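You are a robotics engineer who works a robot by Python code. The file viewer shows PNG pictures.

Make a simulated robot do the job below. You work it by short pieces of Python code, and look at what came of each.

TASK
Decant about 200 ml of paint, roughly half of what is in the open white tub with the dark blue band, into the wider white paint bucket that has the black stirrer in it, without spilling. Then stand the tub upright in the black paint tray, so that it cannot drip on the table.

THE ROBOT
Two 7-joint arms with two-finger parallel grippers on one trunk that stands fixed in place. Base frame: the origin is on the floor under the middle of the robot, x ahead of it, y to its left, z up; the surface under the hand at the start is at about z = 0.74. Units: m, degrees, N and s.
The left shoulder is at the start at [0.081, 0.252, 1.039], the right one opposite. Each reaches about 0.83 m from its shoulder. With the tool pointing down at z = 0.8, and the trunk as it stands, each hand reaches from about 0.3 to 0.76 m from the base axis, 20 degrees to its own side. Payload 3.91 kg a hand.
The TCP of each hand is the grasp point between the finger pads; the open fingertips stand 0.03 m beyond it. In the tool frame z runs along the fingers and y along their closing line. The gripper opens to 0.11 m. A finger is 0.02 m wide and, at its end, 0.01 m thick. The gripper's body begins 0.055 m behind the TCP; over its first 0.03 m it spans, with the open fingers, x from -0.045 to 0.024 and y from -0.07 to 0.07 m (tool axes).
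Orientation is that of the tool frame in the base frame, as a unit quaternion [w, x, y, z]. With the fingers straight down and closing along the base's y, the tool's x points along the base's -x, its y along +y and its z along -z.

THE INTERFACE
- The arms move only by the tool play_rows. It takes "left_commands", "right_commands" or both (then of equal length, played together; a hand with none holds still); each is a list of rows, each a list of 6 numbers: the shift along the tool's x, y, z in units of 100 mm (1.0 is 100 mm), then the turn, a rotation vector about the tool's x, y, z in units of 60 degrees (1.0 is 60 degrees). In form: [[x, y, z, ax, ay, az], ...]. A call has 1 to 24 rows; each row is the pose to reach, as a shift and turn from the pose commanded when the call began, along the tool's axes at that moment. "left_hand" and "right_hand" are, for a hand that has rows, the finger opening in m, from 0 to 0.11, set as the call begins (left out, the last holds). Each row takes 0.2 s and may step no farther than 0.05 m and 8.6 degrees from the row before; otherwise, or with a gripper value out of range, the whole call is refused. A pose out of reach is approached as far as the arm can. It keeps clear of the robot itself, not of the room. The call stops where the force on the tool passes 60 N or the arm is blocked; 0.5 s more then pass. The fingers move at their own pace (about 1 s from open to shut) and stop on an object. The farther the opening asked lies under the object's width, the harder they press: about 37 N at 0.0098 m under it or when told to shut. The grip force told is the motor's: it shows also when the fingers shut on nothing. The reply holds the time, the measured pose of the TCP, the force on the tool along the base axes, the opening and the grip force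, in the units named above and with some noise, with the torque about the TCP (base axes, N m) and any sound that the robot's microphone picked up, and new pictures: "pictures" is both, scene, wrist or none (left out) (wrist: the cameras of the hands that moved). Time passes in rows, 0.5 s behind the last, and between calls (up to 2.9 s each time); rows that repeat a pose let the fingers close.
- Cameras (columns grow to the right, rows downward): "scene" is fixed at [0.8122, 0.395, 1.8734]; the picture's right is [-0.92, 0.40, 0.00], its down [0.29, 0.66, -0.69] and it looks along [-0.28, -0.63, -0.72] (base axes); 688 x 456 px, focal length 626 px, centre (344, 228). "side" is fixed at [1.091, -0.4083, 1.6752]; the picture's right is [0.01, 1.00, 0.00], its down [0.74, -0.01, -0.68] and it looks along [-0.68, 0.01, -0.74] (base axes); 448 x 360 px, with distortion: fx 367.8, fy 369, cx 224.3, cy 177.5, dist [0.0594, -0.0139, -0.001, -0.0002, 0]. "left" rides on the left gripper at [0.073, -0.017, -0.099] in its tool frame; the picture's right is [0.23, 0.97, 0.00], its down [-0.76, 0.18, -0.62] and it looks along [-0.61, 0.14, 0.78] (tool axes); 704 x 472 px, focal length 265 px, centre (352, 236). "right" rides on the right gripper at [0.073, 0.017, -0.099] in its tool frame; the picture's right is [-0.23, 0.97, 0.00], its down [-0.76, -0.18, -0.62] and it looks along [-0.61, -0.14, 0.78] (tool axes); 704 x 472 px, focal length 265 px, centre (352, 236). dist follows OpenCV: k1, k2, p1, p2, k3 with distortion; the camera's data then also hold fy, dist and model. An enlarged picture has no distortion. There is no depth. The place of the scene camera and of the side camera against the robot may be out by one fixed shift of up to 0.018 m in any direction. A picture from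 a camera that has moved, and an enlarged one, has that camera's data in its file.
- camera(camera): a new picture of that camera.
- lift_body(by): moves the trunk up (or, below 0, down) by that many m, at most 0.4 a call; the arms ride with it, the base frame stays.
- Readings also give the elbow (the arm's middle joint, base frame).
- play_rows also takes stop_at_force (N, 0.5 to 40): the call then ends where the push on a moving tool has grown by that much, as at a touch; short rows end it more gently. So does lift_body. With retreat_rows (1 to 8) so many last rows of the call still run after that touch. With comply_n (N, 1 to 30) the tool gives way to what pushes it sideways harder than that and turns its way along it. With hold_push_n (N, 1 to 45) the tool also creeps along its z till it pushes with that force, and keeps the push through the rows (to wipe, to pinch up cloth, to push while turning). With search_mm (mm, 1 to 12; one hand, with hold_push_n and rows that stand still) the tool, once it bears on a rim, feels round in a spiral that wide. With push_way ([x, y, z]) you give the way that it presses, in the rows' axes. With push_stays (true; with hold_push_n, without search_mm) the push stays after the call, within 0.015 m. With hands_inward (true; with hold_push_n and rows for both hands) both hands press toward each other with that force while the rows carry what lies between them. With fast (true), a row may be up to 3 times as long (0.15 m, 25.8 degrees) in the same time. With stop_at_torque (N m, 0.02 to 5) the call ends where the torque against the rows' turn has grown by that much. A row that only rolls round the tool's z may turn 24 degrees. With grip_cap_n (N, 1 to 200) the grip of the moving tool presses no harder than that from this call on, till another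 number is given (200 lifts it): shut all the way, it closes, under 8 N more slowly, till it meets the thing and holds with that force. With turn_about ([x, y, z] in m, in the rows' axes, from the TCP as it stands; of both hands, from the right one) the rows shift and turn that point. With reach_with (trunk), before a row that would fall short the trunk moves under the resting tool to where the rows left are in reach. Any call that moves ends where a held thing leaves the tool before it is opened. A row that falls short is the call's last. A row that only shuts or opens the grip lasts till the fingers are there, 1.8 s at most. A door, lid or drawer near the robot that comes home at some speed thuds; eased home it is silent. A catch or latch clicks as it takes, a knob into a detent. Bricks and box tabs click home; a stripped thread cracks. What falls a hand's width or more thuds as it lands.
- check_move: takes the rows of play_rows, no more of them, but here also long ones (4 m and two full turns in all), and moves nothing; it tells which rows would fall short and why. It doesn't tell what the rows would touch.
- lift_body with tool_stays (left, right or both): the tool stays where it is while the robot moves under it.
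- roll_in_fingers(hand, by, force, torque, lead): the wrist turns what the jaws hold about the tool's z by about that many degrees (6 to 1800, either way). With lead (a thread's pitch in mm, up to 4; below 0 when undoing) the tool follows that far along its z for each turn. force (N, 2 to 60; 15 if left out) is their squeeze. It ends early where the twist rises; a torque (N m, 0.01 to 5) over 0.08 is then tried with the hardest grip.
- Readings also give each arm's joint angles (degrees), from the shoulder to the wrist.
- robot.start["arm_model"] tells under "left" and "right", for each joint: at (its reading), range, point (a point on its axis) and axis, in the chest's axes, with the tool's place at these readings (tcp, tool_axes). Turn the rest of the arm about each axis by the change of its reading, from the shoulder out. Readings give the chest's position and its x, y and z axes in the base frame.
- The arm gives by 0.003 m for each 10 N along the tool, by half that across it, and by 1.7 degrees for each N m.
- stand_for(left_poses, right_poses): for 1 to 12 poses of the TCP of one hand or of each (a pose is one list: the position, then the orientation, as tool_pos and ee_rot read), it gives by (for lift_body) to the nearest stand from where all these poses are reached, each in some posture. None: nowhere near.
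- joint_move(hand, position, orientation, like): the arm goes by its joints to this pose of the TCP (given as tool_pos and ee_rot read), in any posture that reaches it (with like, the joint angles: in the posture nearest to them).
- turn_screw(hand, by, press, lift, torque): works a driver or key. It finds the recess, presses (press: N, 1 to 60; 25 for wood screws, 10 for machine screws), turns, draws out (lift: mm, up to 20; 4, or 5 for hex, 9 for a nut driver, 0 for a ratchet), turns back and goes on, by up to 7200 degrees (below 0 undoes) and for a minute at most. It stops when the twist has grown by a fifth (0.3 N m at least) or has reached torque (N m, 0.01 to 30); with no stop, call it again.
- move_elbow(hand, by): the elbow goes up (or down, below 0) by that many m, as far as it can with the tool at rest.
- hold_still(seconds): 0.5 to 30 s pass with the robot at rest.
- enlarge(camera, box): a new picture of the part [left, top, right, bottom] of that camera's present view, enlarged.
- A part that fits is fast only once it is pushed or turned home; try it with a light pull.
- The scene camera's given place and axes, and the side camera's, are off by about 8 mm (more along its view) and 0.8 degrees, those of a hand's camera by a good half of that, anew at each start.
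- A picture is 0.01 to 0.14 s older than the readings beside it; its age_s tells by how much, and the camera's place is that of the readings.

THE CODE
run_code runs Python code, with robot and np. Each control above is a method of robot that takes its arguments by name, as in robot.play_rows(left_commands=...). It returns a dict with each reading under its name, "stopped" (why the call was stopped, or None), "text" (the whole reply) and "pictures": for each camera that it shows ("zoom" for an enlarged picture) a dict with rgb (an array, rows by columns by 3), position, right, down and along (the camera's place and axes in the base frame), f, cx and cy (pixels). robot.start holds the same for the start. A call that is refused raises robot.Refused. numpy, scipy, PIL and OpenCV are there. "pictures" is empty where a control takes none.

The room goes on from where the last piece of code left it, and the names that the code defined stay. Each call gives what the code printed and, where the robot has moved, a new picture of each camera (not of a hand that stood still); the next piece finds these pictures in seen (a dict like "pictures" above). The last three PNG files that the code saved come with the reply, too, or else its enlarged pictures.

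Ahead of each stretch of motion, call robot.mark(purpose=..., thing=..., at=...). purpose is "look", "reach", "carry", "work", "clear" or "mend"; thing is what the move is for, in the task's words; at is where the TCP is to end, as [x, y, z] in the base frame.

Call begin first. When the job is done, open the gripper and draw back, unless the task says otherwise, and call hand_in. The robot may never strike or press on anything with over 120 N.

Request:
begin()

```text
The code runs in /workdir/runs/start0.
t: 0.0
left_tool_pos: [0.4333, 0.0001, 1.1652]
left_ee_rot: [0.0, -0.001, 1.0, 0.0]
left_contact_force: [1.0, 0.0, 0.3]
left_torque: [-0.02, -0.01, 0.02]
left_finger_gap: 0.1099
left_gripper_force: 0.0
left_joint angles: [153.2, 7.2, -71.8, 77.9, -63.1, 115.2, -98.3]
left_elbow: [0.3644, 0.2671, 1.2116]
right_tool_pos: [0.3145, -0.3841, 1.2048]
right_ee_rot: [0.0, 0.0, 1.0, 0.0]
right_contact_force: [0.8, -0.8, -0.1]
right_torque: [0.03, -0.01, -0.01]
right_finger_gap: 0.1099
right_gripper_force: 0.0
right_joint angles: [40.7, 124.7, 34.8, 102.9, -41.6, 115.2, -146.5]
right_elbow: [0.077, -0.5194, 1.2442]
trunk travel left (down, up): [-0.3, 0.214]
chest position: [0.0636, -0.0001, 1.0498]
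chest axes: [[0.8328, 0.0002, -0.5536], [-0.0002, 1.0, 0.0], [0.5536, 0.0001, 0.8328]]
at 0 s; pictures: scene, right, left, side
```

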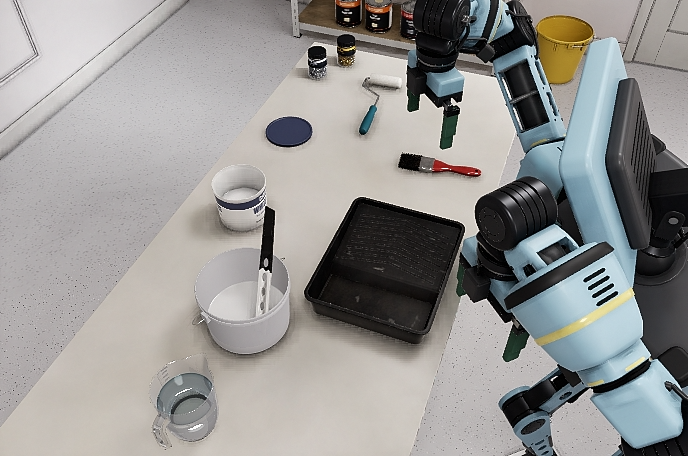

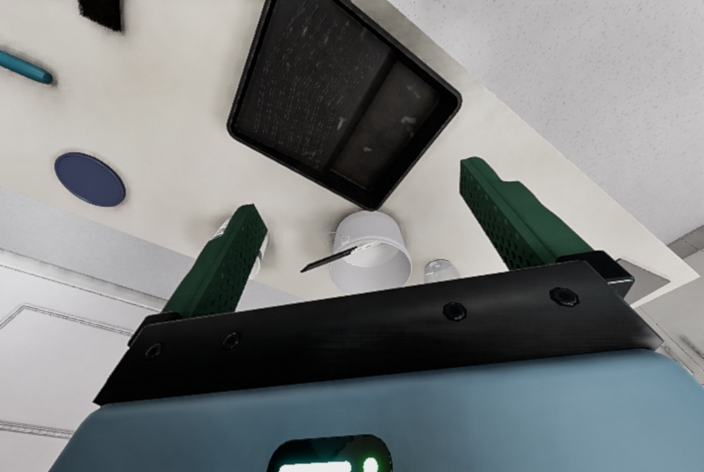

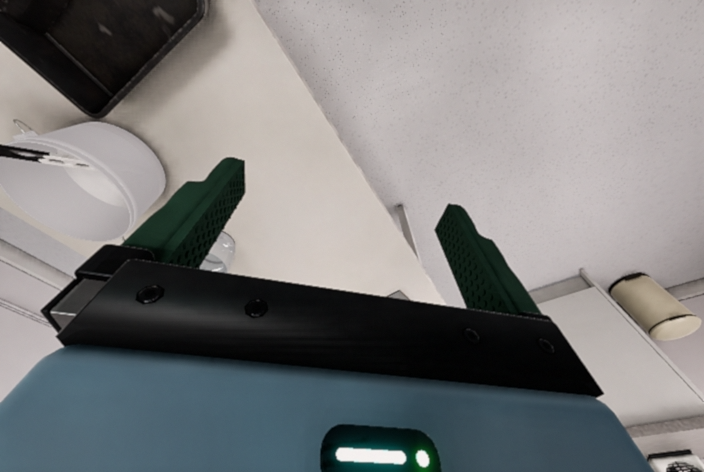

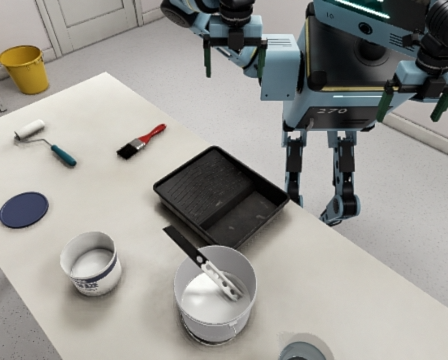

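```python
print(robot.start.keys())
for k,v in robot.start['pictures'].items():
    print(k,{a:b for a,b in v.items() if a!='rgb'})
print(robot.start['arm_model'])
from PIL import Image
Z={}
for name,cam,box in [('s_tub','scene',[190,150,300,250]),('d_tub','side',[45,215,140,310]),('s_bucket','scene',[170,195,320,365])]:
    r=robot.enlarge(camera=cam,box=box)
    Z[name]=r['pictures']['zoom']
    print(name,{a:b for a,b in Z[name].items() if a!='rgb'},Z[name]['rgb'].shape)
    Image.fromarray(Z[name]['rgb']).save(name+'.png')
```

```text
dict_keys(['stopped', 'text', 't', 'left_tool_pos', 'left_ee_rot', 'left_contact_force', 'left_torque', 'left_finger_gap', 'left_gripper_force', 'left_joint angles', 'left_elbow', 'right_tool_pos', 'right_ee_rot', 'right_contact_force', 'right_torque', 'right_finger_gap', 'right_gripper_force', 'right_joint angles', 'right_elbow', 'trunk travel left (down, up)', 'chest position', 'chest axes', 'pictures', 'arm_model'])
scene {'position': array([0.8122, 0.395 , 1.8734]), 'right': array([-0.9151,  0.4033,  0.    ]), 'down': array([ 0.2919,  0.6622, -0.6901]), 'along': array([-0.2783, -0.6315, -0.7237]), 'f': 626.4, 'cx': 344.0, 'cy': 228.0, 'age_s': 0.042}
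right {'position': array([ 0.2417, -0.3673,  1.3042]), 'right': array([ 2.252e-01,  9.743e-01, -1.000e-04]), 'down': array([ 0.7621, -0.1761,  0.623 ]), 'along': array([ 0.6071, -0.1403, -0.7821]), 'f': 264.8, 'cx': 352.0, 'cy': 236.0, 'age_s': 0.032}
left {'position': array([ 0.3592, -0.0164,  1.2643]), 'right': array([-0.2302,  0.9731, -0.0024]), 'down': array([0.7616, 0.1817, 0.622 ]), 'along': array([ 0.6058,  0.1414, -0.783 ]), 'f': 264.8, 'cx': 352.0, 'cy': 236.0, 'age_s': 0.018}
side {'position': array([ 1.091 , -0.4083,  1.6752]), 'right': array([0.0082, 1.    , 0.    ]), 'down': array([ 0.7361, -0.006 , -0.6769]), 'along': array([-0.6769,  0.0055, -0.7361]), 'f': 367.8, 'cx': 224.3, 'cy': 177.5, 'fy': 369.0, 'dist': array([ 0.0594, -0.0139, -0.001 , -0.0002,  0.    ]), 'model': 'radial', 'age_s': 0.042}
{'left': {'at': [153.24, 7.22, -71.8, 77.86, -63.06, 115.17, -98.29], 'range': [[-66.0, 170.0], [-23.0, 147.0], [-147.0, 147.0], [2.0, 144.0], [-164.0, 164.0], [-115.0, 115.0], [-172.0, 172.0]], 'point': [[0.02, 0.182, 0.0], [0.02, 0.252, 0.0], [0.0646, 0.2645, 0.0884], [0.1619, 0.2656, 0.3022], [0.164, 0.1872, 0.3687], [0.1376, 0.0003, 0.4581], [0.1681, 0.0002, 0.4124]], 'axis': [[0.0, -1.0, 0.0], [-0.8929, 0.0, 0.4502], [-0.4466, -0.1257, -0.8858], [0.8659, -0.3099, -0.3926], [0.1262, 0.8949, -0.4281], [0.8238, 0.1459, 0.5478], [-0.5538, 0.0011, 0.8326]], 'slides': [False, False, False, False, False, False, False], 'tcp': [0.2429, 0.0001, 0.2999], 'tool_axes': [[-0.8326, -0.0016, -0.5538], [-0.0007, 1.0, -0.0018], [0.5538, -0.0011, -0.8326]]}, 'right': {'at': [40.68, 124.72, 34.77, 102.9, -41.55, 115.16, -146.48], 'range': [[-66.0, 170.0], [-23.0, 147.0], [-147.0, 147.0], [2.0, 144.0], [-164.0, 164.0], [-115.0, 115.0], [-172.0, 172.0]], 'point': [[0.02, -0.182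, 0.0], [0.02, -0.252, 0.0], [-0.0171, -0.3341, 0.0431], [-0.094, -0.5158, 0.1705], [-0.0642, -0.4885, 0.265], [0.0177, -0.384, 0.4262], [0.0482, -0.384, 0.3805]], 'axis': [[0.0, -1.0, 0.0], [-0.7583, 0.0, -0.6519], [-0.3713, -0.8219, 0.4319], [-0.8726, 0.4679, 0.1402], [0.3922, 0.5001, 0.772], [-0.4599, 0.8335, -0.3063], [0.5543, 0.0, -0.8323]], 'slides': [False, False, False, False, False, False, False], 'tcp': [0.123, -0.384, 0.2681], 'tool_axes': [[-0.8323, -0.0005, -0.5543], [-0.0004, 1.0, -0.0003], [0.5543, 0.0, -0.8323]]}}
s_tub {'position': array([0.8122, 0.395 , 1.8734]), 'right': array([-0.9151,  0.4033,  0.    ]), 'down': array([ 0.2919,  0.6622, -0.6901]), 'along': array([-0.2783, -0.6315, -0.7237]), 'f': 2856.5, 'cx': 795.4, 'cy': 355.7, 'age_s': 0.042} (456, 688, 3)
d_tub {'position': array([ 1.091 , -0.4083,  1.6752]), 'right': array([0.0082, 1.    , 0.    ]), 'down': array([ 0.7361, -0.006 , -0.6769]), 'along': array([-0.6769,  0.0055, -0.7361]), 'f': 1404.4, 'cx': 721.0, 'cy': -141.3, 'age_s': 0.042} (358, 448, 3)
s_bucket {'position': array([0.8122, 0.395 , 1.8734]), 'right': array([-0.9151,  0.4033,  0.    ]), 'down': array([ 0.2919,  0.6622, -0.6901]), 'along': array([-0.2783, -0.6315, -0.7237]), 'f': 1680.3, 'cx': 609.6, 'cy': 88.5, 'age_s': 0.042} (456, 688, 3)
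at 0 s; pictures: s_tub.png, d_tub.png, s_bucket.png
```

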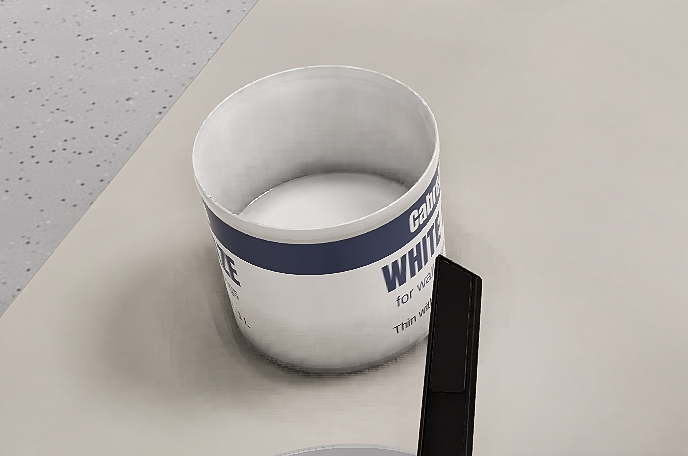

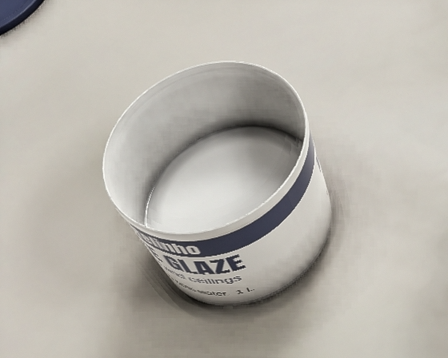

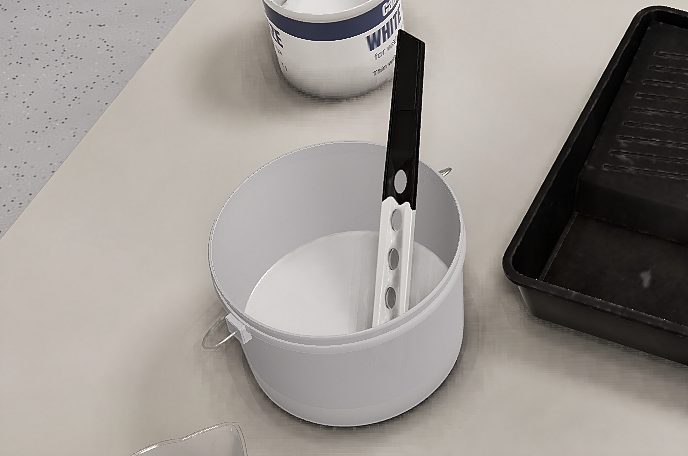

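```python
for name,cam,box in [('d_bucket','side',[145,215,285,355]),('s_tray','scene',[285,185,485,355]),('d_tray','side',[140,135,300,260])]:
    r=robot.enlarge(camera=cam,box=box)
    Z[name]=r['pictures']['zoom']
    print(name,{a:b for a,b in Z[name].items() if a!='rgb'},Z[name]['rgb'].shape)
    Image.fromarray(Z[name]['rgb']).save(name+'.png')
```

```text
d_bucket {'position': array([ 1.091 , -0.4083,  1.6752]), 'right': array([0.0082, 1.    , 0.    ]), 'down': array([ 0.7361, -0.006 , -0.6769]), 'along': array([-0.6769,  0.0055, -0.7361]), 'f': 957.8, 'cx': 247.9, 'cy': -97.2, 'age_s': 0.042} (358, 448, 3)
s_tray {'position': array([0.8122, 0.395 , 1.8734]), 'right': array([-0.9151,  0.4033,  0.    ]), 'down': array([ 0.2919,  0.6622, -0.6901]), 'along': array([-0.2783, -0.6315, -0.7237]), 'f': 1680.3, 'cx': 234.0, 'cy': 115.3, 'age_s': 0.042} (456, 688, 3)
d_tray {'position': array([ 1.091 , -0.4083,  1.6752]), 'right': array([0.0082, 1.    , 0.    ]), 'down': array([ 0.7361, -0.006 , -0.6769]), 'along': array([-0.6769,  0.0055, -0.7361]), 'f': 1033.2, 'cx': 235.8, 'cy': 123.3, 'age_s': 0.042} (358, 448, 3)
at 0 s; pictures: d_bucket.png, s_tray.png, d_tray.png
```

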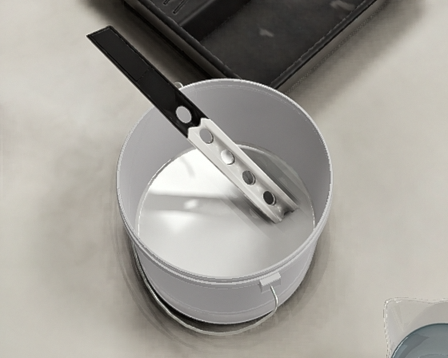

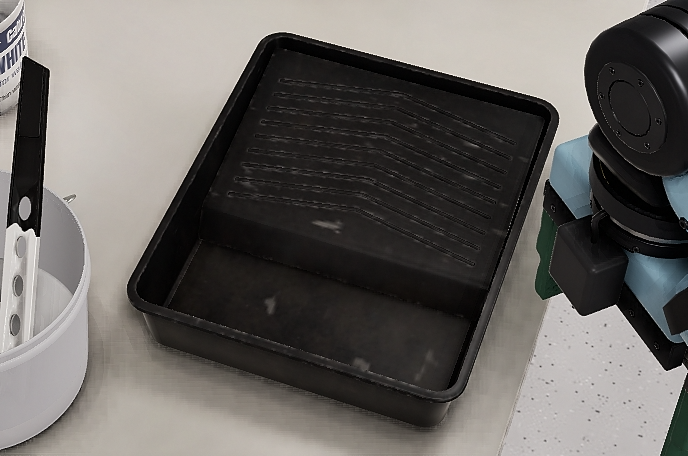

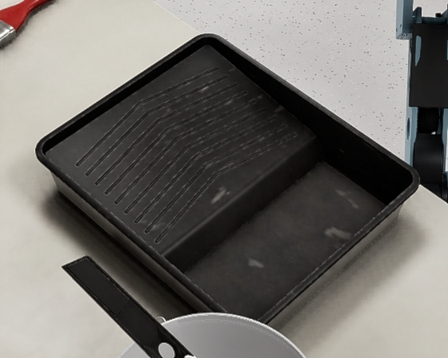

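```python
import cv2
from scipy.optimize import least_squares
from scipy.spatial.transform import Rotation as Rot, Slerp
np.set_printoptions(precision=4,suppress=True,linewidth=160)
def ray(c,u,v):
    d=c['along']+c['right']*(u-c['cx'])/c['f']+c['down']*(v-c['cy'])/c.get('fy',c['f'])
    return np.array(c['position'],float),d/np.linalg.norm(d)
def atz(c,u,v,z):
    p,d=ray(c,u,v); return p+d*(z-p[2])/d[2]
def proj(c,P):
    P=np.atleast_2d(P)-c['position']
    z=P@c['along']
    return np.stack([c['cx']+c['f']*(P@c['right'])/z,c['cy']+c.get('fy',c['f'])*(P@c['down'])/z],1)
def tri(obs):
    A=np.zeros((3,3));b=np.zeros(3);rs=[]
    for c,u,v in obs:
        p,d=ray(c,u,v);M=np.eye(3)-np.outer(d,d);A+=M;b+=M@p;rs.append((p,M))
    x=np.linalg.solve(A,b)
    return x,[round(float(np.linalg.norm(M@(x-p))),4) for p,M in rs]
def circ2(P):
    A=np.c_[2*P[:,:2],np.ones(len(P))];s=np.linalg.lstsq(A,(P[:,:2]**2).sum(1),rcond=None)[0]
    r=np.sqrt(s[2]+s[0]**2+s[1]**2)
    return s[:2],r,np.std(np.linalg.norm(P[:,:2]-s[:2],axis=1))
pts={'s_tub':[(192,158),(205,117),(250,81),(325,65),(385,75),(425,104),(439,140),(427,177),(385,212),(310,230),(250,222),(208,196)],
'd_tub':[(103,168),(117,122),(160,81),(228,61),(275,73),(302,103),(310,135),(298,180),(255,221),(190,238),(140,228),(113,201)],
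's_bucket':[(209,255),(222,207),(270,160),(340,141),(430,166),(457,198),(465,238),(448,278),(400,322),(325,340),(260,326),(222,293)],
'd_bucket':[(116,185),(130,135),(228,78),(280,92),(318,128),(332,175),(318,228),(280,265),(220,283),(160,265),(127,228)]}
for z in [0.80,0.82,0.83,0.84,0.85,0.86,0.87,0.88]:
    print(z,[ (k,)+tuple(np.round(np.r_[circ2(np.array([atz(Z[k],u,v,z) for u,v in p]))],4).tolist()) for k,p in pts.items()])
print('stirrer top',tri([(Z['s_bucket'],401,29),(Z['d_bucket'],86,36)]),tri([(Z['s_bucket'],425,42),(Z['d_bucket'],109,25)]))
print('stirrer hole',tri([(Z['s_bucket'],400,181),(Z['d_bucket'],184,114)]),tri([(Z['s_bucket'],390,297),(Z['d_bucket'],249,177)]))
for a,b in [((268,35),(39,152)),((554,108),(208,35)),((455,398),(417,178))]:
    print('tray',tri([(Z['s_tray'],)+a,(Z['d_tray'],)+b]))
for a,b in [((270,305),(254,262)),((360,364),(337,234)),((328,225),(220,194))]:
    print('traymark',tri([(Z['s_tray'],)+a,(Z['d_tray'],)+b]))
```

```text
0.8 [('s_tub', 0.5791, -0.7983, 0.0688, 0.0007), ('d_tub', 0.5614, -0.7693, 0.0722, 0.0017), ('s_bucket', 0.6691, -0.4801, 0.1034, 0.0007), ('d_bucket', 0.6474, -0.4281, 0.1069, 0.0012)]
0.82 [('s_tub', 0.5835, -0.7761, 0.0675, 0.0007), ('d_tub', 0.5735, -0.7611, 0.0705, 0.0016), ('s_bucket', 0.6718, -0.4638, 0.1014, 0.0007), ('d_bucket', 0.6575, -0.4276, 0.1045, 0.0011)]
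0.83 [('s_tub', 0.5857, -0.765, 0.0668, 0.0007), ('d_tub', 0.5796, -0.757, 0.0697, 0.0016), ('s_bucket', 0.6731, -0.4556, 0.1005, 0.0007), ('d_bucket', 0.6626, -0.4274, 0.1033, 0.0011)]
0.84 [('s_tub', 0.5878, -0.7539, 0.0662, 0.0007), ('d_tub', 0.5856, -0.7528, 0.0689, 0.0016), ('s_bucket', 0.6744, -0.4475, 0.0995, 0.0007), ('d_bucket', 0.6677, -0.4272, 0.102, 0.0011)]
0.85 [('s_tub', 0.59, -0.7427, 0.0656, 0.0007), ('d_tub', 0.5917, -0.7487, 0.068, 0.0016), ('s_bucket', 0.6758, -0.4393, 0.0986, 0.0007), ('d_bucket', 0.6727, -0.4269, 0.1008, 0.0011)]
0.86 [('s_tub', 0.5922, -0.7316, 0.0649, 0.0007), ('d_tub', 0.5977, -0.7446, 0.0672, 0.0016), ('s_bucket', 0.6771, -0.4312, 0.0976, 0.0007), ('d_bucket', 0.6778, -0.4267, 0.0996, 0.0011)]
0.87 [('s_tub', 0.5943, -0.7205, 0.0643, 0.0007), ('d_tub', 0.6038, -0.7405, 0.0664, 0.0015), ('s_bucket', 0.6784, -0.423, 0.0966, 0.0007), ('d_bucket', 0.6829, -0.4265, 0.0984, 0.0011)]
0.88 [('s_tub', 0.5965, -0.7094, 0.0636, 0.0007), ('d_tub', 0.6098, -0.7363, 0.0656, 0.0015), ('s_bucket', 0.6798, -0.4149, 0.0957, 0.0007), ('d_bucket', 0.6879, -0.4263, 0.0972, 0.0011)]
stirrer top (array([ 0.5759, -0.5552,  0.9316]), [0.0006, 0.0006]) (array([ 0.5627, -0.535 ,  0.9302]), [0.0008, 0.0008])
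stirrer hole (array([ 0.6147, -0.4662,  0.8569]), [0.0001, 0.0001]) (array([ 0.6504, -0.404 ,  0.7983]), [0.001, 0.001])
tray (array([ 0.3292, -0.6226,  0.8007]), [0.0004, 0.0004])
tray (array([ 0.1364, -0.4352,  0.8003]), [0.0, 0.0])
tray (array([ 0.3651, -0.2031,  0.7965]), [0.0012, 0.0012])
traymark (array([ 0.4359, -0.3827,  0.7367]), [0.0007, 0.0007])
traymark (array([ 0.3999, -0.2909,  0.7442]), [0.0031, 0.0031])
traymark (array([ 0.3646, -0.4198,  0.7671]), [0.0008, 0.0008])
at 0 s; pictures: none, as the robot has not moved
```

```python
for name,cam,box in [('r_tray','right',[200,0,500,220]),('r_bucket','right',[280,195,440,305]),('s_rhand','scene',[390,50,490,160])]:
    r=robot.enlarge(camera=cam,box=box)
    Z[name]=r['pictures']['zoom']
    print(name,{a:b for a,b in Z[name].items() if a!='rgb'},Z[name]['rgb'].shape)
    im=Z[name]['rgb']
    if name=='r_tray': im=(255*(im/255.)**0.55).astype(np.uint8)
    Image.fromarray(im).save(name+'.png')
def quat(R):
    q=Rot.from_matrix(R).as_quat(); return np.r_[q[3],q[:3]]
def Rq(q): return Rot.from_quat([q[1],q[2],q[3],q[0]]).as_matrix()
def toolR(y,z):
    z=np.array(z,float);z/=np.linalg.norm(z);y=np.array(y,float);y-=z*(y@z);y/=np.linalg.norm(y)
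    return np.c_[np.cross(y,z),y,z]
C=np.array([0.589,-0.752,0.841])
for az in [90,110,135,160,180]:
    n=np.array([np.cos(np.radians(az)),np.sin(np.radians(az)),0])
    p=C+0.066*n+[0,0,-0.012]
    R=toolR(n,[0,0,-1])
    try:
        s=robot.stand_for(right_poses=[list(p)+list(quat(R))])
        print(az,p,s['text'])
    except Exception as e: print(az,e)
```

```text
r_tray {'position': array([ 0.2417, -0.3673,  1.3042]), 'right': array([ 0.2252,  0.9743, -0.0001]), 'down': array([ 0.7621, -0.1761,  0.623 ]), 'along': array([ 0.6071, -0.1403, -0.7821]), 'f': 568.2, 'cx': 356.3, 'cy': 506.3, 'age_s': 0.032} (472, 704, 3)
r_bucket {'position': array([ 0.2417, -0.3673,  1.3042]), 'right': array([ 0.2252,  0.9743, -0.0001]), 'down': array([ 0.7621, -0.1761,  0.623 ]), 'along': array([ 0.6071, -0.1403, -0.7821]), 'f': 1136.4, 'cx': 317.7, 'cy': 175.9, 'age_s': 0.032} (472, 704, 3)
s_rhand {'position': array([0.8122, 0.395 , 1.8734]), 'right': array([-0.9151,  0.4033,  0.    ]), 'down': array([ 0.2919,  0.6622, -0.6901]), 'along': array([-0.2783, -0.6315, -0.7237]), 'f': 2596.8, 'cx': -54.0, 'cy': 737.9, 'age_s': 0.042} (456, 688, 3)
90 [ 0.589 -0.686  0.829] by: None
110 [ 0.5664 -0.69    0.829 ] by: None
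135 [ 0.5423 -0.7053  0.829 ] by: None
160 [ 0.527  -0.7294  0.829 ] by: None
180 [ 0.523 -0.752  0.829] by: None
at 0 s; pictures: scene, side, r_tray.png, r_bucket.png, s_rhand.png
```

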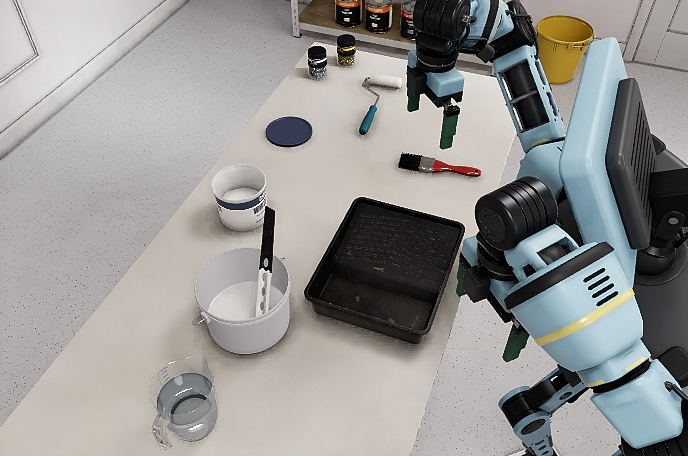

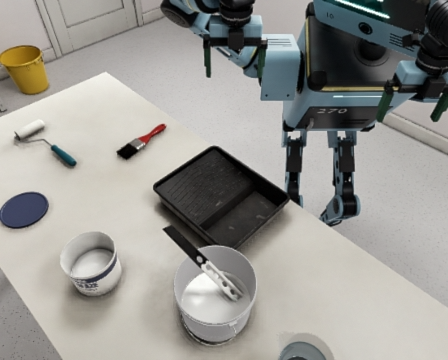

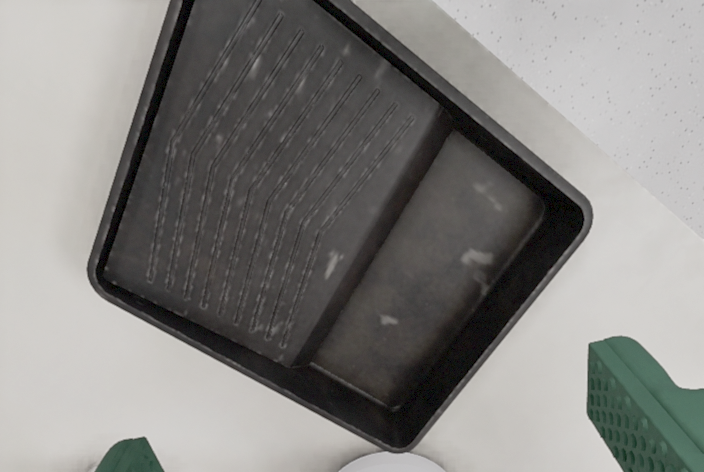

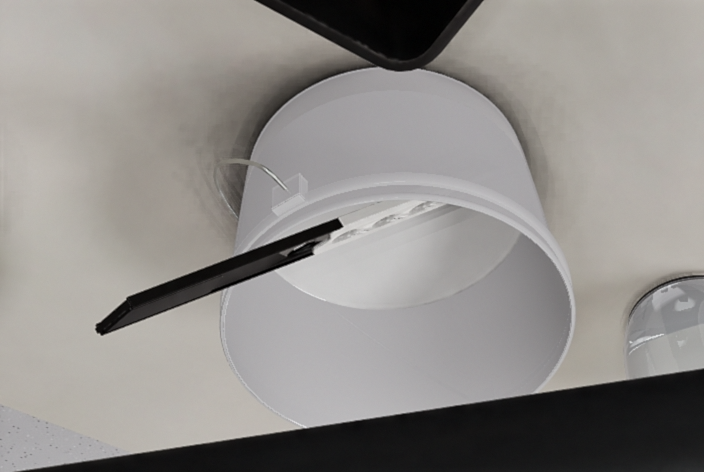

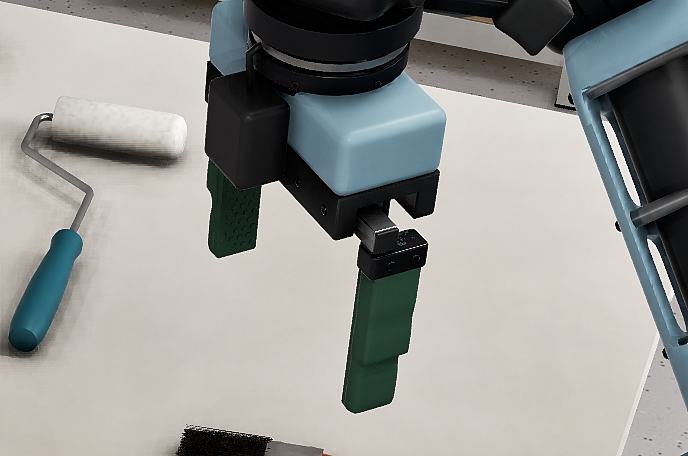

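```python
c=Z['r_tray']
for a,b,r_ in [((270,305),(254,262),(387,320)),((360,364),(337,234),(478,257)),((328,225),(220,194),(333,263))]:
    print('traymark',tri([(Z['s_tray'],)+a,(Z['d_tray'],)+b,(c,)+r_]), atz(c,*r_,0.742))
for uv in [(455,130),(549,203),(398,411),(312,363)]:
    print('floor',uv,atz(c,*uv,0.742))
for uv in [(443,108),(290,366)]:
    print('ramp edge',uv,atz(c,*uv,0.765))
for uv in [(592,215),(400,452),(88,275)]:
    print('rim',uv,atz(c,*uv,0.80))
for uv in [(200,240),(470,318)]: print('s foot',atz(Z['s_tray'],*uv,0.742))
for uv in [(182,272),(324,162),(387,208)]: print('d foot',atz(Z['d_tray'],*uv,0.742))
pb=[(221,320),(235,268),(300,205),(400,174),(490,193),(555,245),(576,310),(560,365),(245,385),(300,427)]
for z in [0.85,0.86,0.865,0.87,0.88]:
    print(z,circ2(np.array([atz(Z['r_bucket'],u,v,z) for u,v in pb])))
print(tri([(Z['s_bucket'],401,29),(Z['d_bucket'],86,36),(Z['r_bucket'],98,331)]),tri([(Z['s_bucket'],425,42),(Z['d_bucket'],109,25),(Z['r_bucket'],128,299)]))
AM=robot.start['arm_model']['right']
state=robot.start
def fk(q,st=None,full=False):
    st=st or state
    Rc=np.array(st['chest axes']).T; pc=np.array(st['chest position'])
    R=np.eye(3);t=np.zeros(3);P=[]
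    for i in range(7):
        a=np.array(AM['axis'][i]);a=a/np.linalg.norm(a);p=np.array(AM['point'][i])
        P.append(pc+Rc@(R@p+t))
        Ri=Rot.from_rotvec(a*np.radians(q[i]-AM['at'][i])).as_matrix()
        t=t+R@(p-Ri@p);R=R@Ri
    pos=pc+Rc@(R@np.array(AM['tcp'])+t); Rt=Rc@R@np.array(AM['tool_axes']).T
    return (pos,Rt,P) if full else (pos,Rt)
p,R,P=fk(AM['at'],full=True);print(p,R,np.array(P))
for e in [2,5,10,15,20,25,30,40]:
    q=list(AM['at']);q[3]=e;p,R,P=fk(q,full=True);print(e,np.linalg.norm(P[5]-P[1]))
for az,al in [(90,15),(90,20),(90,25),(90,30),(100,20),(100,15),(110,15)]:
    n=np.array([np.cos(np.radians(az)),np.sin(np.radians(az)),0]);t=np.cross(n,[0,0,1])
    zt=-np.cos(np.radians(al))*np.array([0,0,1])+np.sin(np.radians(al))*t
    p=C+0.066*n+[0,0,-0.015]
    R=toolR(n,zt)
    s=robot.stand_for(right_poses=[list(p)+list(quat(R))])
    print(az,al,p,np.linalg.norm(p-0.19*zt-np.array([0.081,-0.252,1.039])),s['text'])
```

```text
traymark (array([ 0.4441, -0.381 ,  0.7486]), [0.0073, 0.0024, 0.0061]) [ 0.4522 -0.3844  0.742 ]
traymark (array([ 0.4058, -0.2899,  0.7521]), [0.0061, 0.0029, 0.0039]) [ 0.4127 -0.2897  0.742 ]
traymark (array([ 0.373 , -0.4175,  0.7777]), [0.0066, 0.0026, 0.0053]) [ 0.3872 -0.4235  0.742 ]
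floor (455, 130) [ 0.3083 -0.2988  0.742 ]
floor (549, 203) [ 0.3812 -0.224   0.742 ]
floor (398, 411) [ 0.5561 -0.3922  0.742 ]
floor (312, 363) [ 0.4795 -0.4702  0.742 ]
ramp edge (443, 108) [ 0.2891 -0.309   0.765 ]
ramp edge (290, 366) [ 0.4679 -0.4886  0.765 ]
rim (592, 215) [ 0.3835 -0.2052  0.8   ]
rim (400, 452) [ 0.5721 -0.3964  0.8   ]
rim (88, 275) [ 0.3345 -0.6247  0.8   ]
s foot [ 0.4645 -0.4672  0.742 ]
s foot [ 0.2912 -0.299   0.742 ]
d foot [ 0.4513 -0.4614  0.742 ]
d foot [ 0.2961 -0.2972  0.742 ]
d foot [ 0.3656 -0.2299  0.742 ]
0.85 (array([ 0.7089, -0.4287]), np.float64(0.10352955209596096), np.float64(0.002806137524523338))
0.86 (array([ 0.6986, -0.4273]), np.float64(0.10125016961916339), np.float64(0.00274435554467913))
0.865 (array([ 0.6935, -0.4266]), np.float64(0.10011047838076939), np.float64(0.0027134645547570255))
0.87 (array([ 0.6883, -0.426 ]), np.float64(0.09897078714237315), np.float64(0.002682573564834972))
0.88 (array([ 0.678 , -0.4246]), np.float64(0.09669140466558072), np.float64(0.002620791584990716))
(array([ 0.5824, -0.5492,  0.9431]), [0.0058, 0.0041, 0.0038]) (array([ 0.5687, -0.5301,  0.9405]), [0.0054, 0.0036, 0.0036])
[ 0.3145 -0.384   1.205 ] [[-1.     -0.0007  0.0009]
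 [-0.0007  1.      0.    ]
 [-0.0009 -0.     -1.    ]] [[ 0.0803 -0.1821  1.0387]
 [ 0.0803 -0.2521  1.0387]
 [ 0.0733 -0.3342  1.0952]
 [ 0.0798 -0.5159  1.2438]
 [ 0.1569 -0.4886  1.306 ]
 [ 0.3144 -0.3841  1.3949]
 [ 0.3145 -0.3841  1.34  ]]
2 0.6408962086583145
5 0.6419554014383799
10 0.6427443450589485
15 0.6423117110319644
20 0.6406583268171705
25 0.6377873550113524
30 0.6337042876434138
40 0.6219354179966394
90 15 [ 0.589 -0.686  0.826] 0.6322535370826897 by: None
90 20 [ 0.589 -0.686  0.826] 0.6211334082192017 by: -0.1
90 25 [ 0.589 -0.686  0.826] 0.6106965027497937 by: -0.1
90 30 [ 0.589 -0.686  0.826] 0.6010598171710428 by: -0.1
100 20 [ 0.5775 -0.687   0.826 ] 0.6224569193457288 by: None
100 15 [ 0.5775 -0.687   0.826 ] 0.631190438264666 by: None
110 15 [ 0.5664 -0.69    0.826 ] 0.6329474501742696 by: None
at 0 s; pictures: scene, side
```

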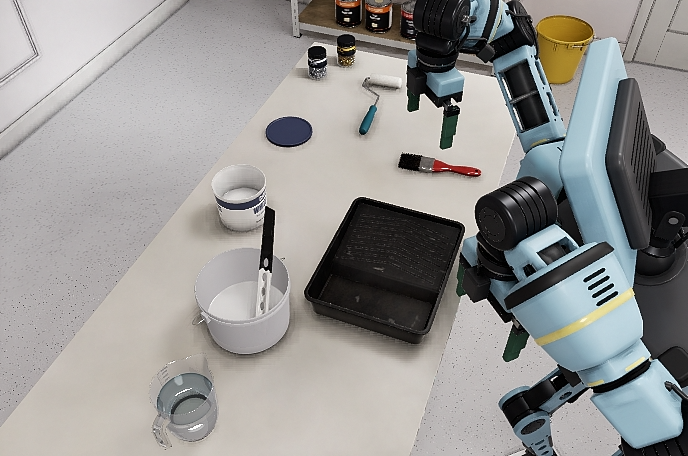

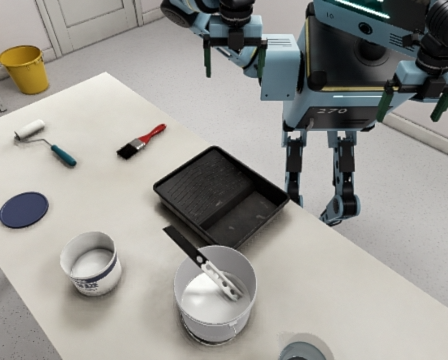

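```python
def zoom(name,cam,box,gamma=1.0,up=1):
    r=robot.enlarge(camera=cam,box=box)
    Z[name]=r['pictures']['zoom']
    im=Z[name]['rgb']
    im=(255*(im/255.)**gamma).astype(np.uint8)
    if up!=1: im=cv2.resize(im,None,fx=up,fy=up,interpolation=cv2.INTER_CUBIC)
    Image.fromarray(im).save(name+'.png')
    return Z[name]
zoom('l_tray','left',[0,0,230,150],0.5)
zoom('d_well','side',[195,175,295,255],0.5,2)
zoom('s_well','scene',[300,250,450,350],0.5)
for z in [0.73,0.74,0.75]:
    print(z,circ2(np.array([atz(Z['s_tub'],u,v,z) for u,v in [(236,325),(248,349),(280,368),(325,375),(380,366),(420,343)]])),
      circ2(np.array([atz(Z['d_tub'],u,v,z) for u,v in [(175,285),(200,300),(235,305),(280,293),(315,262),(331,222)]])))
```

```text
0.73 (array([ 0.5902, -0.7471]), np.float64(0.05954852203178584), np.float64(0.0005409380991765875)) (array([ 0.588 , -0.7526]), np.float64(0.06079323975861146), np.float64(0.0005880645775673657))
0.74 (array([ 0.5922, -0.7371]), np.float64(0.059027719845045984), np.float64(0.0005362071380153855)) (array([ 0.5933, -0.7489]), np.float64(0.06015006117461682), np.float64(0.0005818429887230596))
0.75 (array([ 0.5941, -0.7271]), np.float64(0.05850691765831812), np.float64(0.0005314761768540898)) (array([ 0.5986, -0.7453]), np.float64(0.059506882590622256), np.float64(0.0005756213998787166))
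at 0 s; pictures: l_tray.png, d_well.png, s_well.png
```

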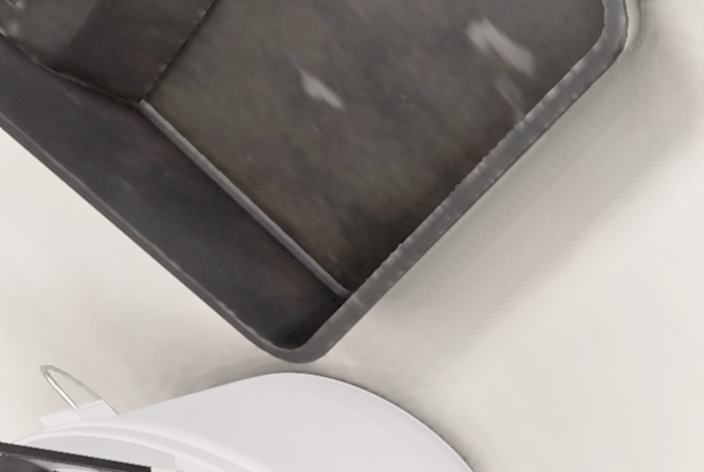

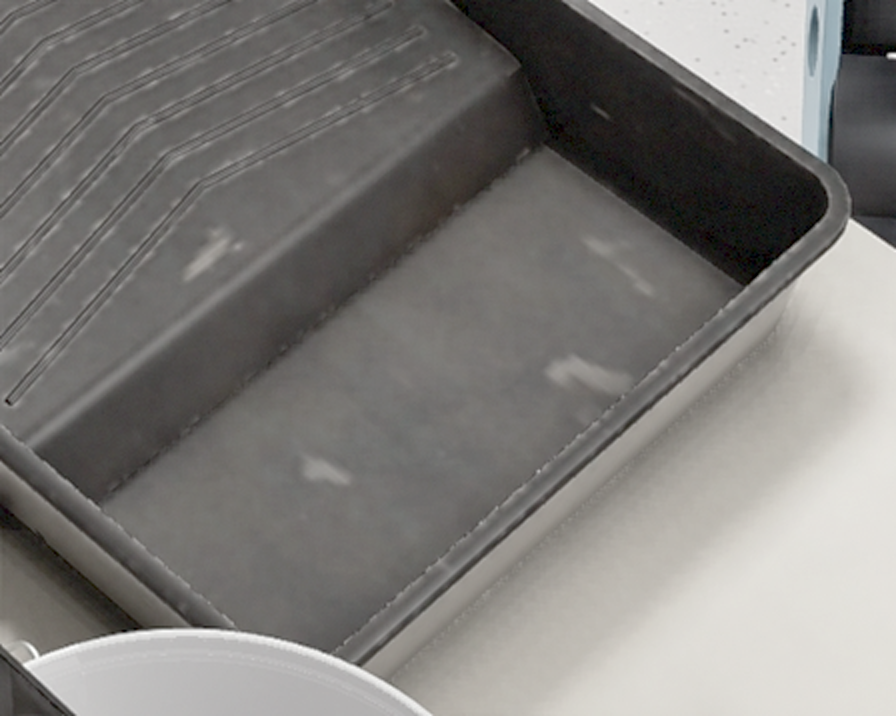

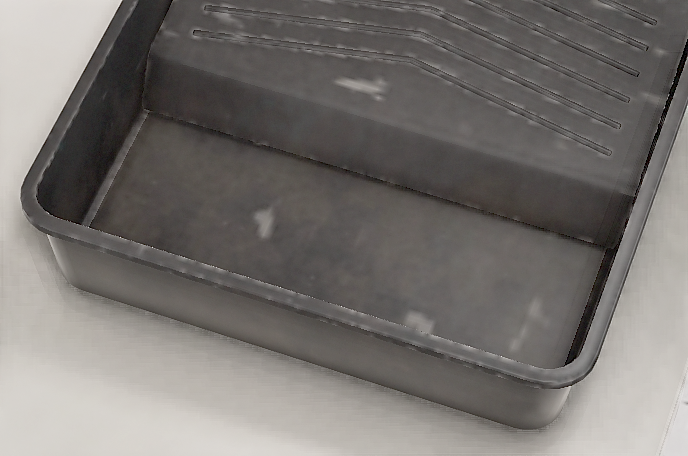

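```python
zoom('r_well1','right',[320,125,440,205],0.45)
zoom('r_well2','right',[365,40,485,120],0.45)
zoom('d_rhand','side',[190,20,280,92],0.6,2)
```

```text
at 0 s; pictures: r_well1.png, r_well2.png, d_rhand.png
```

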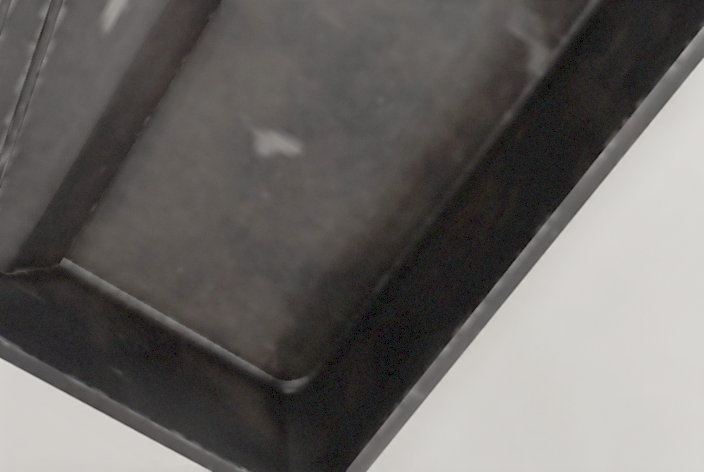

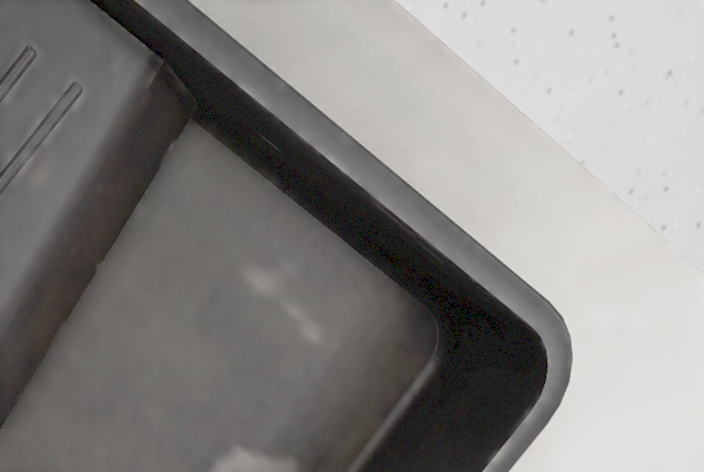

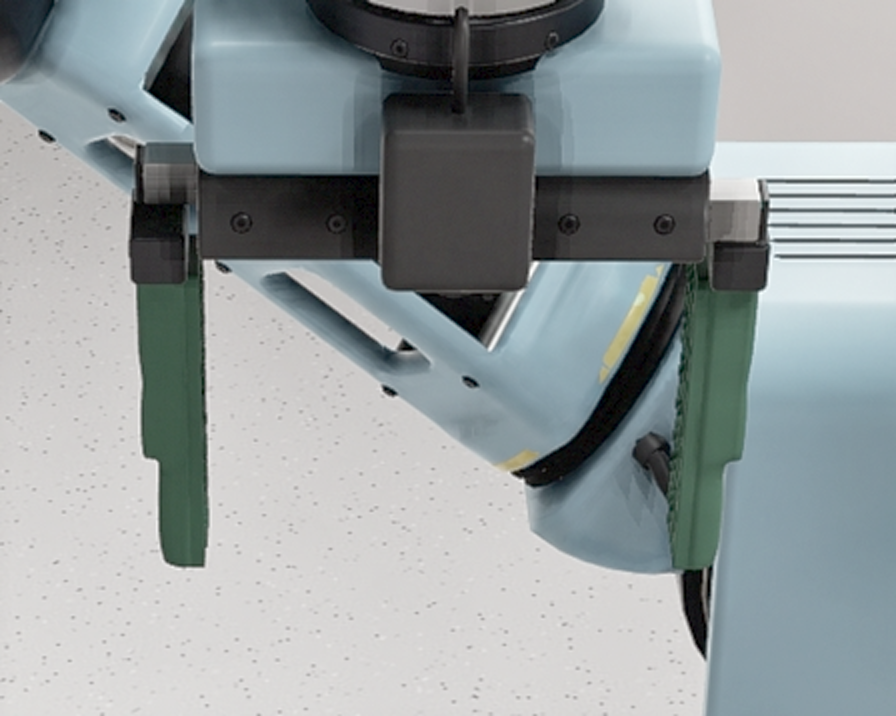

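```python
def camname(k): return {'s':'scene','d':'side','r':'right','l':'left'}[k[0]]
rc0=robot.start['pictures']['right']; lc0=robot.start['pictures']['left']
def corr(k,X):
    c=dict(Z[k]); n=camname(k); i=['scene','side','right','left'].index(n)
    w=X[6*i:6*i+3]; t=X[6*i+3:6*i+6]
    Rc=np.c_[c['right'],c['down'],c['along']]
    Rn=Rc@Rot.from_rotvec(w).as_matrix()
    c['position']=c['position']+Rc@t+(X[24:27] if i<2 else 0)
    c['right'],c['down'],c['along']=Rn.T
    return c
feat={
 'ribA':[('s_well',194,33),('d_well',4.5,201),('r_tray',285,347)],
 'ribB':[('s_well',611,153),('d_well',227,28.5),('r_well2',78,84)],
 'ribB2':[('s_well',619,126),('d_well',210.5,15.5),('r_well2',32,48)],
 'ribC':[('s_well',416,60),('d_well',100,93),('r_tray',318,233)],
 'footD':[('s_well',148,111),('l_tray',142,101),('r_well1',64,260)],
 'footE':[('s_well',606,249),('d_well',273,73),('r_well2',191,119)],
 'edgeE':[('s_well',634,195),('d_well',260,34),('r_well2',162,60)],
 'mark1':[('s_well',265,222),('d_well',162,235),('r_well1',276,143),('l_tray',320,90)],
 'mark2':[('s_well',362,86),('d_well',104,128),('r_well1',112,12)],
 'stirA':[('s_bucket',401,29),('d_bucket',86,36),('r_bucket',98,331)],
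 'stirB':[('s_bucket',425,42),('d_bucket',109,25),('r_bucket',128,299)],
}
T=np.array(robot.start['right_tool_pos'])
known=[('d_rhand',102.5,283,T+[0.008,-0.055,-0.03]),('d_rhand',337,285,T+[0.008,0.055,-0.03]),
       ('s_rhand',222,258,T+[0.008,-0.055,-0.03]),('s_rhand',256,247,T+[-0.008,-0.055,-0.03]),
       ('s_rhand',355,413,T+[0.008,0.064,-0.03]),('s_rhand',392,402,T+[-0.008,0.064,-0.03])]
circs={'tub':([('s_tub',pts['s_tub']),('d_tub',pts['d_tub'])],[0.589,-0.752,0.841,0.067]),
       'bucket':([('s_bucket',pts['s_bucket']),('d_bucket',pts['d_bucket'])],[0.677,-0.427,0.865,0.098])}
def BA(verbose=True):
    fn=list(feat); cn=list(circs)
    x0=np.r_[np.zeros(27),np.concatenate([tri([(Z[k],u,v) for k,u,v in feat[f]])[0] for f in fn]),np.concatenate([circs[c][1] for c in cn])]
    def res(x):
        X=x[:27]; r=[]; cache={}
        def cc(k):
            if k not in cache: cache[k]=corr(k,X)
            return cache[k]
        for i in range(4):
            s=1 if i<2 else 0.55
            r+=list(X[6*i:6*i+3]/np.radians(0.5*s))+list(X[6*i+3:6*i+6]/(np.array([0.005,0.005,0.008])*s))
        r+=list(X[24:27]/0.008)
        def pr(k,u,v,P,s):
            c=cc(k); d=(P-c['position'])@c['along']
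            return list((proj(c,P)[0]-[u,v])*d/c['f']/s)
        for j,f in enumerate(fn):
            P=x[27+3*j:30+3*j]
            for k,u,v in feat[f]: r+=pr(k,u,v,P,0.002 if 'mark' in f else 0.001)
        for k,u,v,P in known: r+=pr(k,u,v,P,0.002)
        o=27+3*len(fn)
        for j,cname in enumerate(cn):
            cx,cy,cz,rr=x[o+4*j:o+4*j+4]
            for k,pp in circs[cname][0]:
                for u,v in pp:
                    Q=atz(cc(k),u,v,cz); r.append((np.hypot(Q[0]-cx,Q[1]-cy)-rr)/0.0015)
        return np.array(r)
    s=least_squares(res,x0,loss='soft_l1',x_scale=0.01)
    x=s.x; F={f:x[27+3*j:30+3*j] for j,f in enumerate(fn)}
    o=27+3*len(fn); CC={c:x[o+4*j:o+4*j+4] for j,c in enumerate(cn)}
    if verbose:
        print('cost',s.cost,len(s.fun));print(np.degrees(x[:24].reshape(4,6)[:,:3]),x[:24].reshape(4,6)[:,3:],x[24:27])
        for f in F: print(f,F[f])
        print(CC)
    return x[:27],F,CC
X,F,CC=BA()
zf=F['footD'][2]
c1=corr('r_well1',X);c2=corr('r_well2',X)
D=atz(c1,64,260,zf);E=atz(c2,191,119,zf)
ex=(D-E)/np.linalg.norm(D-E);ey=np.array([-ex[1],ex[0],0]);print(D,E,ex,ey)
for c,uv in [(c1,(305,378)),(c1,(450,200)),(c1,(590,0)),(c2,(437,348)),(c2,(352,468))]:
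    P=atz(c,*uv,zf);print((P-E)@ex,(P-E)@ey)
print('edge',(F['edgeE']-E)@ey,F['edgeE'][2]-zf)
```

```text
cost 21.3002911239192 154
[[ 0.1345 -0.5165  0.136 ]
 [-0.0516  0.0918 -0.4142]
 [-0.025  -0.0929  0.0437]
 [ 0.0001  0.1849  0.098 ]] [[-0.0006 -0.0006  0.0009]
 [-0.0005  0.0016  0.0069]
 [-0.0005 -0.0005  0.0026]
 [ 0.001  -0.0006  0.0023]] [-0.0001 -0.0039 -0.0092]
ribA [ 0.4443 -0.4875  0.774 ]
ribB [ 0.2894 -0.3349  0.7726]
ribB2 [ 0.2784 -0.3464  0.7746]
ribC [ 0.3518 -0.4265  0.7746]
footD [ 0.4773 -0.4715  0.7462]
footE [ 0.3081 -0.3014  0.7455]
edgeE [ 0.2897 -0.3107  0.7675]
mark1 [ 0.4518 -0.3839  0.7453]
mark2 [ 0.3838 -0.4236  0.775 ]
stirA [ 0.59   -0.5526  0.9392]
stirB [ 0.5763 -0.5336  0.9365]
{'tub': array([ 0.6047, -0.7406,  0.8575,  0.0653]), 'bucket': array([ 0.6896, -0.4273,  0.8726,  0.096 ])}
[ 0.4774 -0.4715  0.7462] [ 0.3079 -0.3016  0.7462] [ 0.7064 -0.7078  0.    ] [0.7078 0.7064 0.    ]
0.23290073374430664 0.1064943821146576
0.14340916249647476 0.10999093623912992
0.061638154468903215 0.10668783334250663
0.006937375910910255 0.1060297071556172
0.04937923481930686 0.10752049562246475
edge -0.01931758720142741 0.0213000127194376
at 0 s; pictures: none, as the robot has not moved
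```

```python
cmd_p=np.array(robot.start['right_tool_pos'],float); cmd_R=Rq(robot.start['right_ee_rot'])
def rows_of(poses,p0=None,R0=None):
    p0=cmd_p if p0 is None else p0; R0=cmd_R if R0 is None else R0
    return [list(map(float,np.r_[R0.T@(p-p0)/0.1,np.degrees(Rot.from_matrix(R0.T@R).as_rotvec())/60])) for p,R in poses]
up=np.array([0,0,1.])
def grasp_pose(Ct,az,al,depth=0.015,Rr=0.0645,taper=3.3):
    n=np.array([np.cos(np.radians(az)),np.sin(np.radians(az)),0]);t=np.cross(n,up)
    tp=np.radians(taper)
    w=up*np.cos(tp)+n*np.sin(tp); nn=n*np.cos(tp)-up*np.sin(tp)
    a=np.radians(al); zt=-np.cos(a)*w+np.sin(a)*t
    off=(0.03-depth/np.cos(a))/2*np.sin(a)
    p=np.array(Ct[:3])+Rr*n-depth*w-off*t
    return p,toolR(nn,zt)
Ct=CC['tub'][:3]
for az,al in [(90,15),(90,20),(90,25),(90,30),(90,35),(100,20),(100,25),(80,25),(80,30)]:
    p,R=grasp_pose(Ct,az,al)
    s=robot.check_move(right_commands=rows_of([(p+[-0.03,0.03,0.12],R),(p+[0,0,0.06],R),(p,R)]))
    s2=robot.stand_for(right_poses=[list(p)+list(quat(R))])
    print(az,al,p,round(np.linalg.norm(p-0.19*R[:,2]-np.array([0.081,-0.252,1.039])),3),s['text'],s2['text'])
```

```text
90 15 [ 0.6029 -0.677   0.8425] 0.629 right hand would fall short: row 1, 2, 3 (row 1: joint 7 at its end (1 is at the shoulder); short by 0.145 m and 5.0 degrees; another posture of the arm reaches the last pose; with reach_with the robot looks for a place from which the rows are in reach) by: None
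90 20 [ 0.6023 -0.677   0.8425] 0.617 right hand would fall short: row 1, 2, 3 (row 1: joint 7 at its end (1 is at the shoulder); short by 0.143 m and 7.0 degrees; another posture of the arm reaches the last pose; with reach_with the robot looks for a place from which the rows are in reach) by: -0.1
90 25 [ 0.6019 -0.677   0.8425] 0.606 right hand would fall short: row 1, 2, 3 (row 1: joint 7 at its end (1 is at the shoulder); short by 0.14 m and 8.0 degrees; another posture of the arm reaches the last pose; with reach_with the robot looks for a place from which the rows are in reach) by: -0.1
90 30 [ 0.6016 -0.677   0.8425] 0.596 right hand would fall short: row 1, 2, 3 (row 1: joint 7 at its end (1 is at the shoulder); short by 0.124 m and 9.0 degrees; another posture of the arm reaches the last pose; with reach_with the robot looks for a place from which the rows are in reach) by: -0.1
90 35 [ 0.6014 -0.677   0.8425] 0.587 right hand would fall short: row 1, 2, 3 (row 1: joint 7 at its end (1 is at the shoulder); short by 0.131 m and 11.0 degrees; another posture of the arm reaches the last pose; with reach_with the robot looks for a place from which the rows are in reach) by: -0.1
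100 20 [ 0.5913 -0.6784  0.8425] 0.617 right hand would fall short: row 1, 2, 3 (row 1: joint 7 at its end (1 is at the shoulder); short by 0.189 m and 10.0 degrees; another posture of the arm reaches the last pose; with reach_with the robot looks for a place from which the rows are in reach) by: -0.1
100 25 [ 0.5909 -0.6784  0.8425] 0.608 right hand would fall short: row 1, 2, 3 (row 1: joint 7 at its end (1 is at the shoulder); short by 0.189 m and 12.0 degrees; another posture of the arm reaches the last pose; with reach_with the robot looks for a place from which the rows are in reach) by: -0.1
80 25 [ 0.613  -0.6774  0.8425] 0.607 right hand would fall short: row 1, 2, 3 (row 1: joint 7 at its end (1 is at the shoulder); short by 0.045 m and 2.0 degrees; another posture of the arm reaches the last pose; with reach_with the robot looks for a place from which the rows are in reach) by: -0.1
80 30 [ 0.6127 -0.6774  0.8425] 0.595 right hand would fall short: row 1, 2, 3 (row 1: joint 7 at its end (1 is at the shoulder); short by 0.024 m and 1.0 degrees; another posture of the arm reaches the last pose; with reach_with the robot looks for a place from which the rows are in reach) by: -0.1
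at 0 s; pictures: scene, side
```

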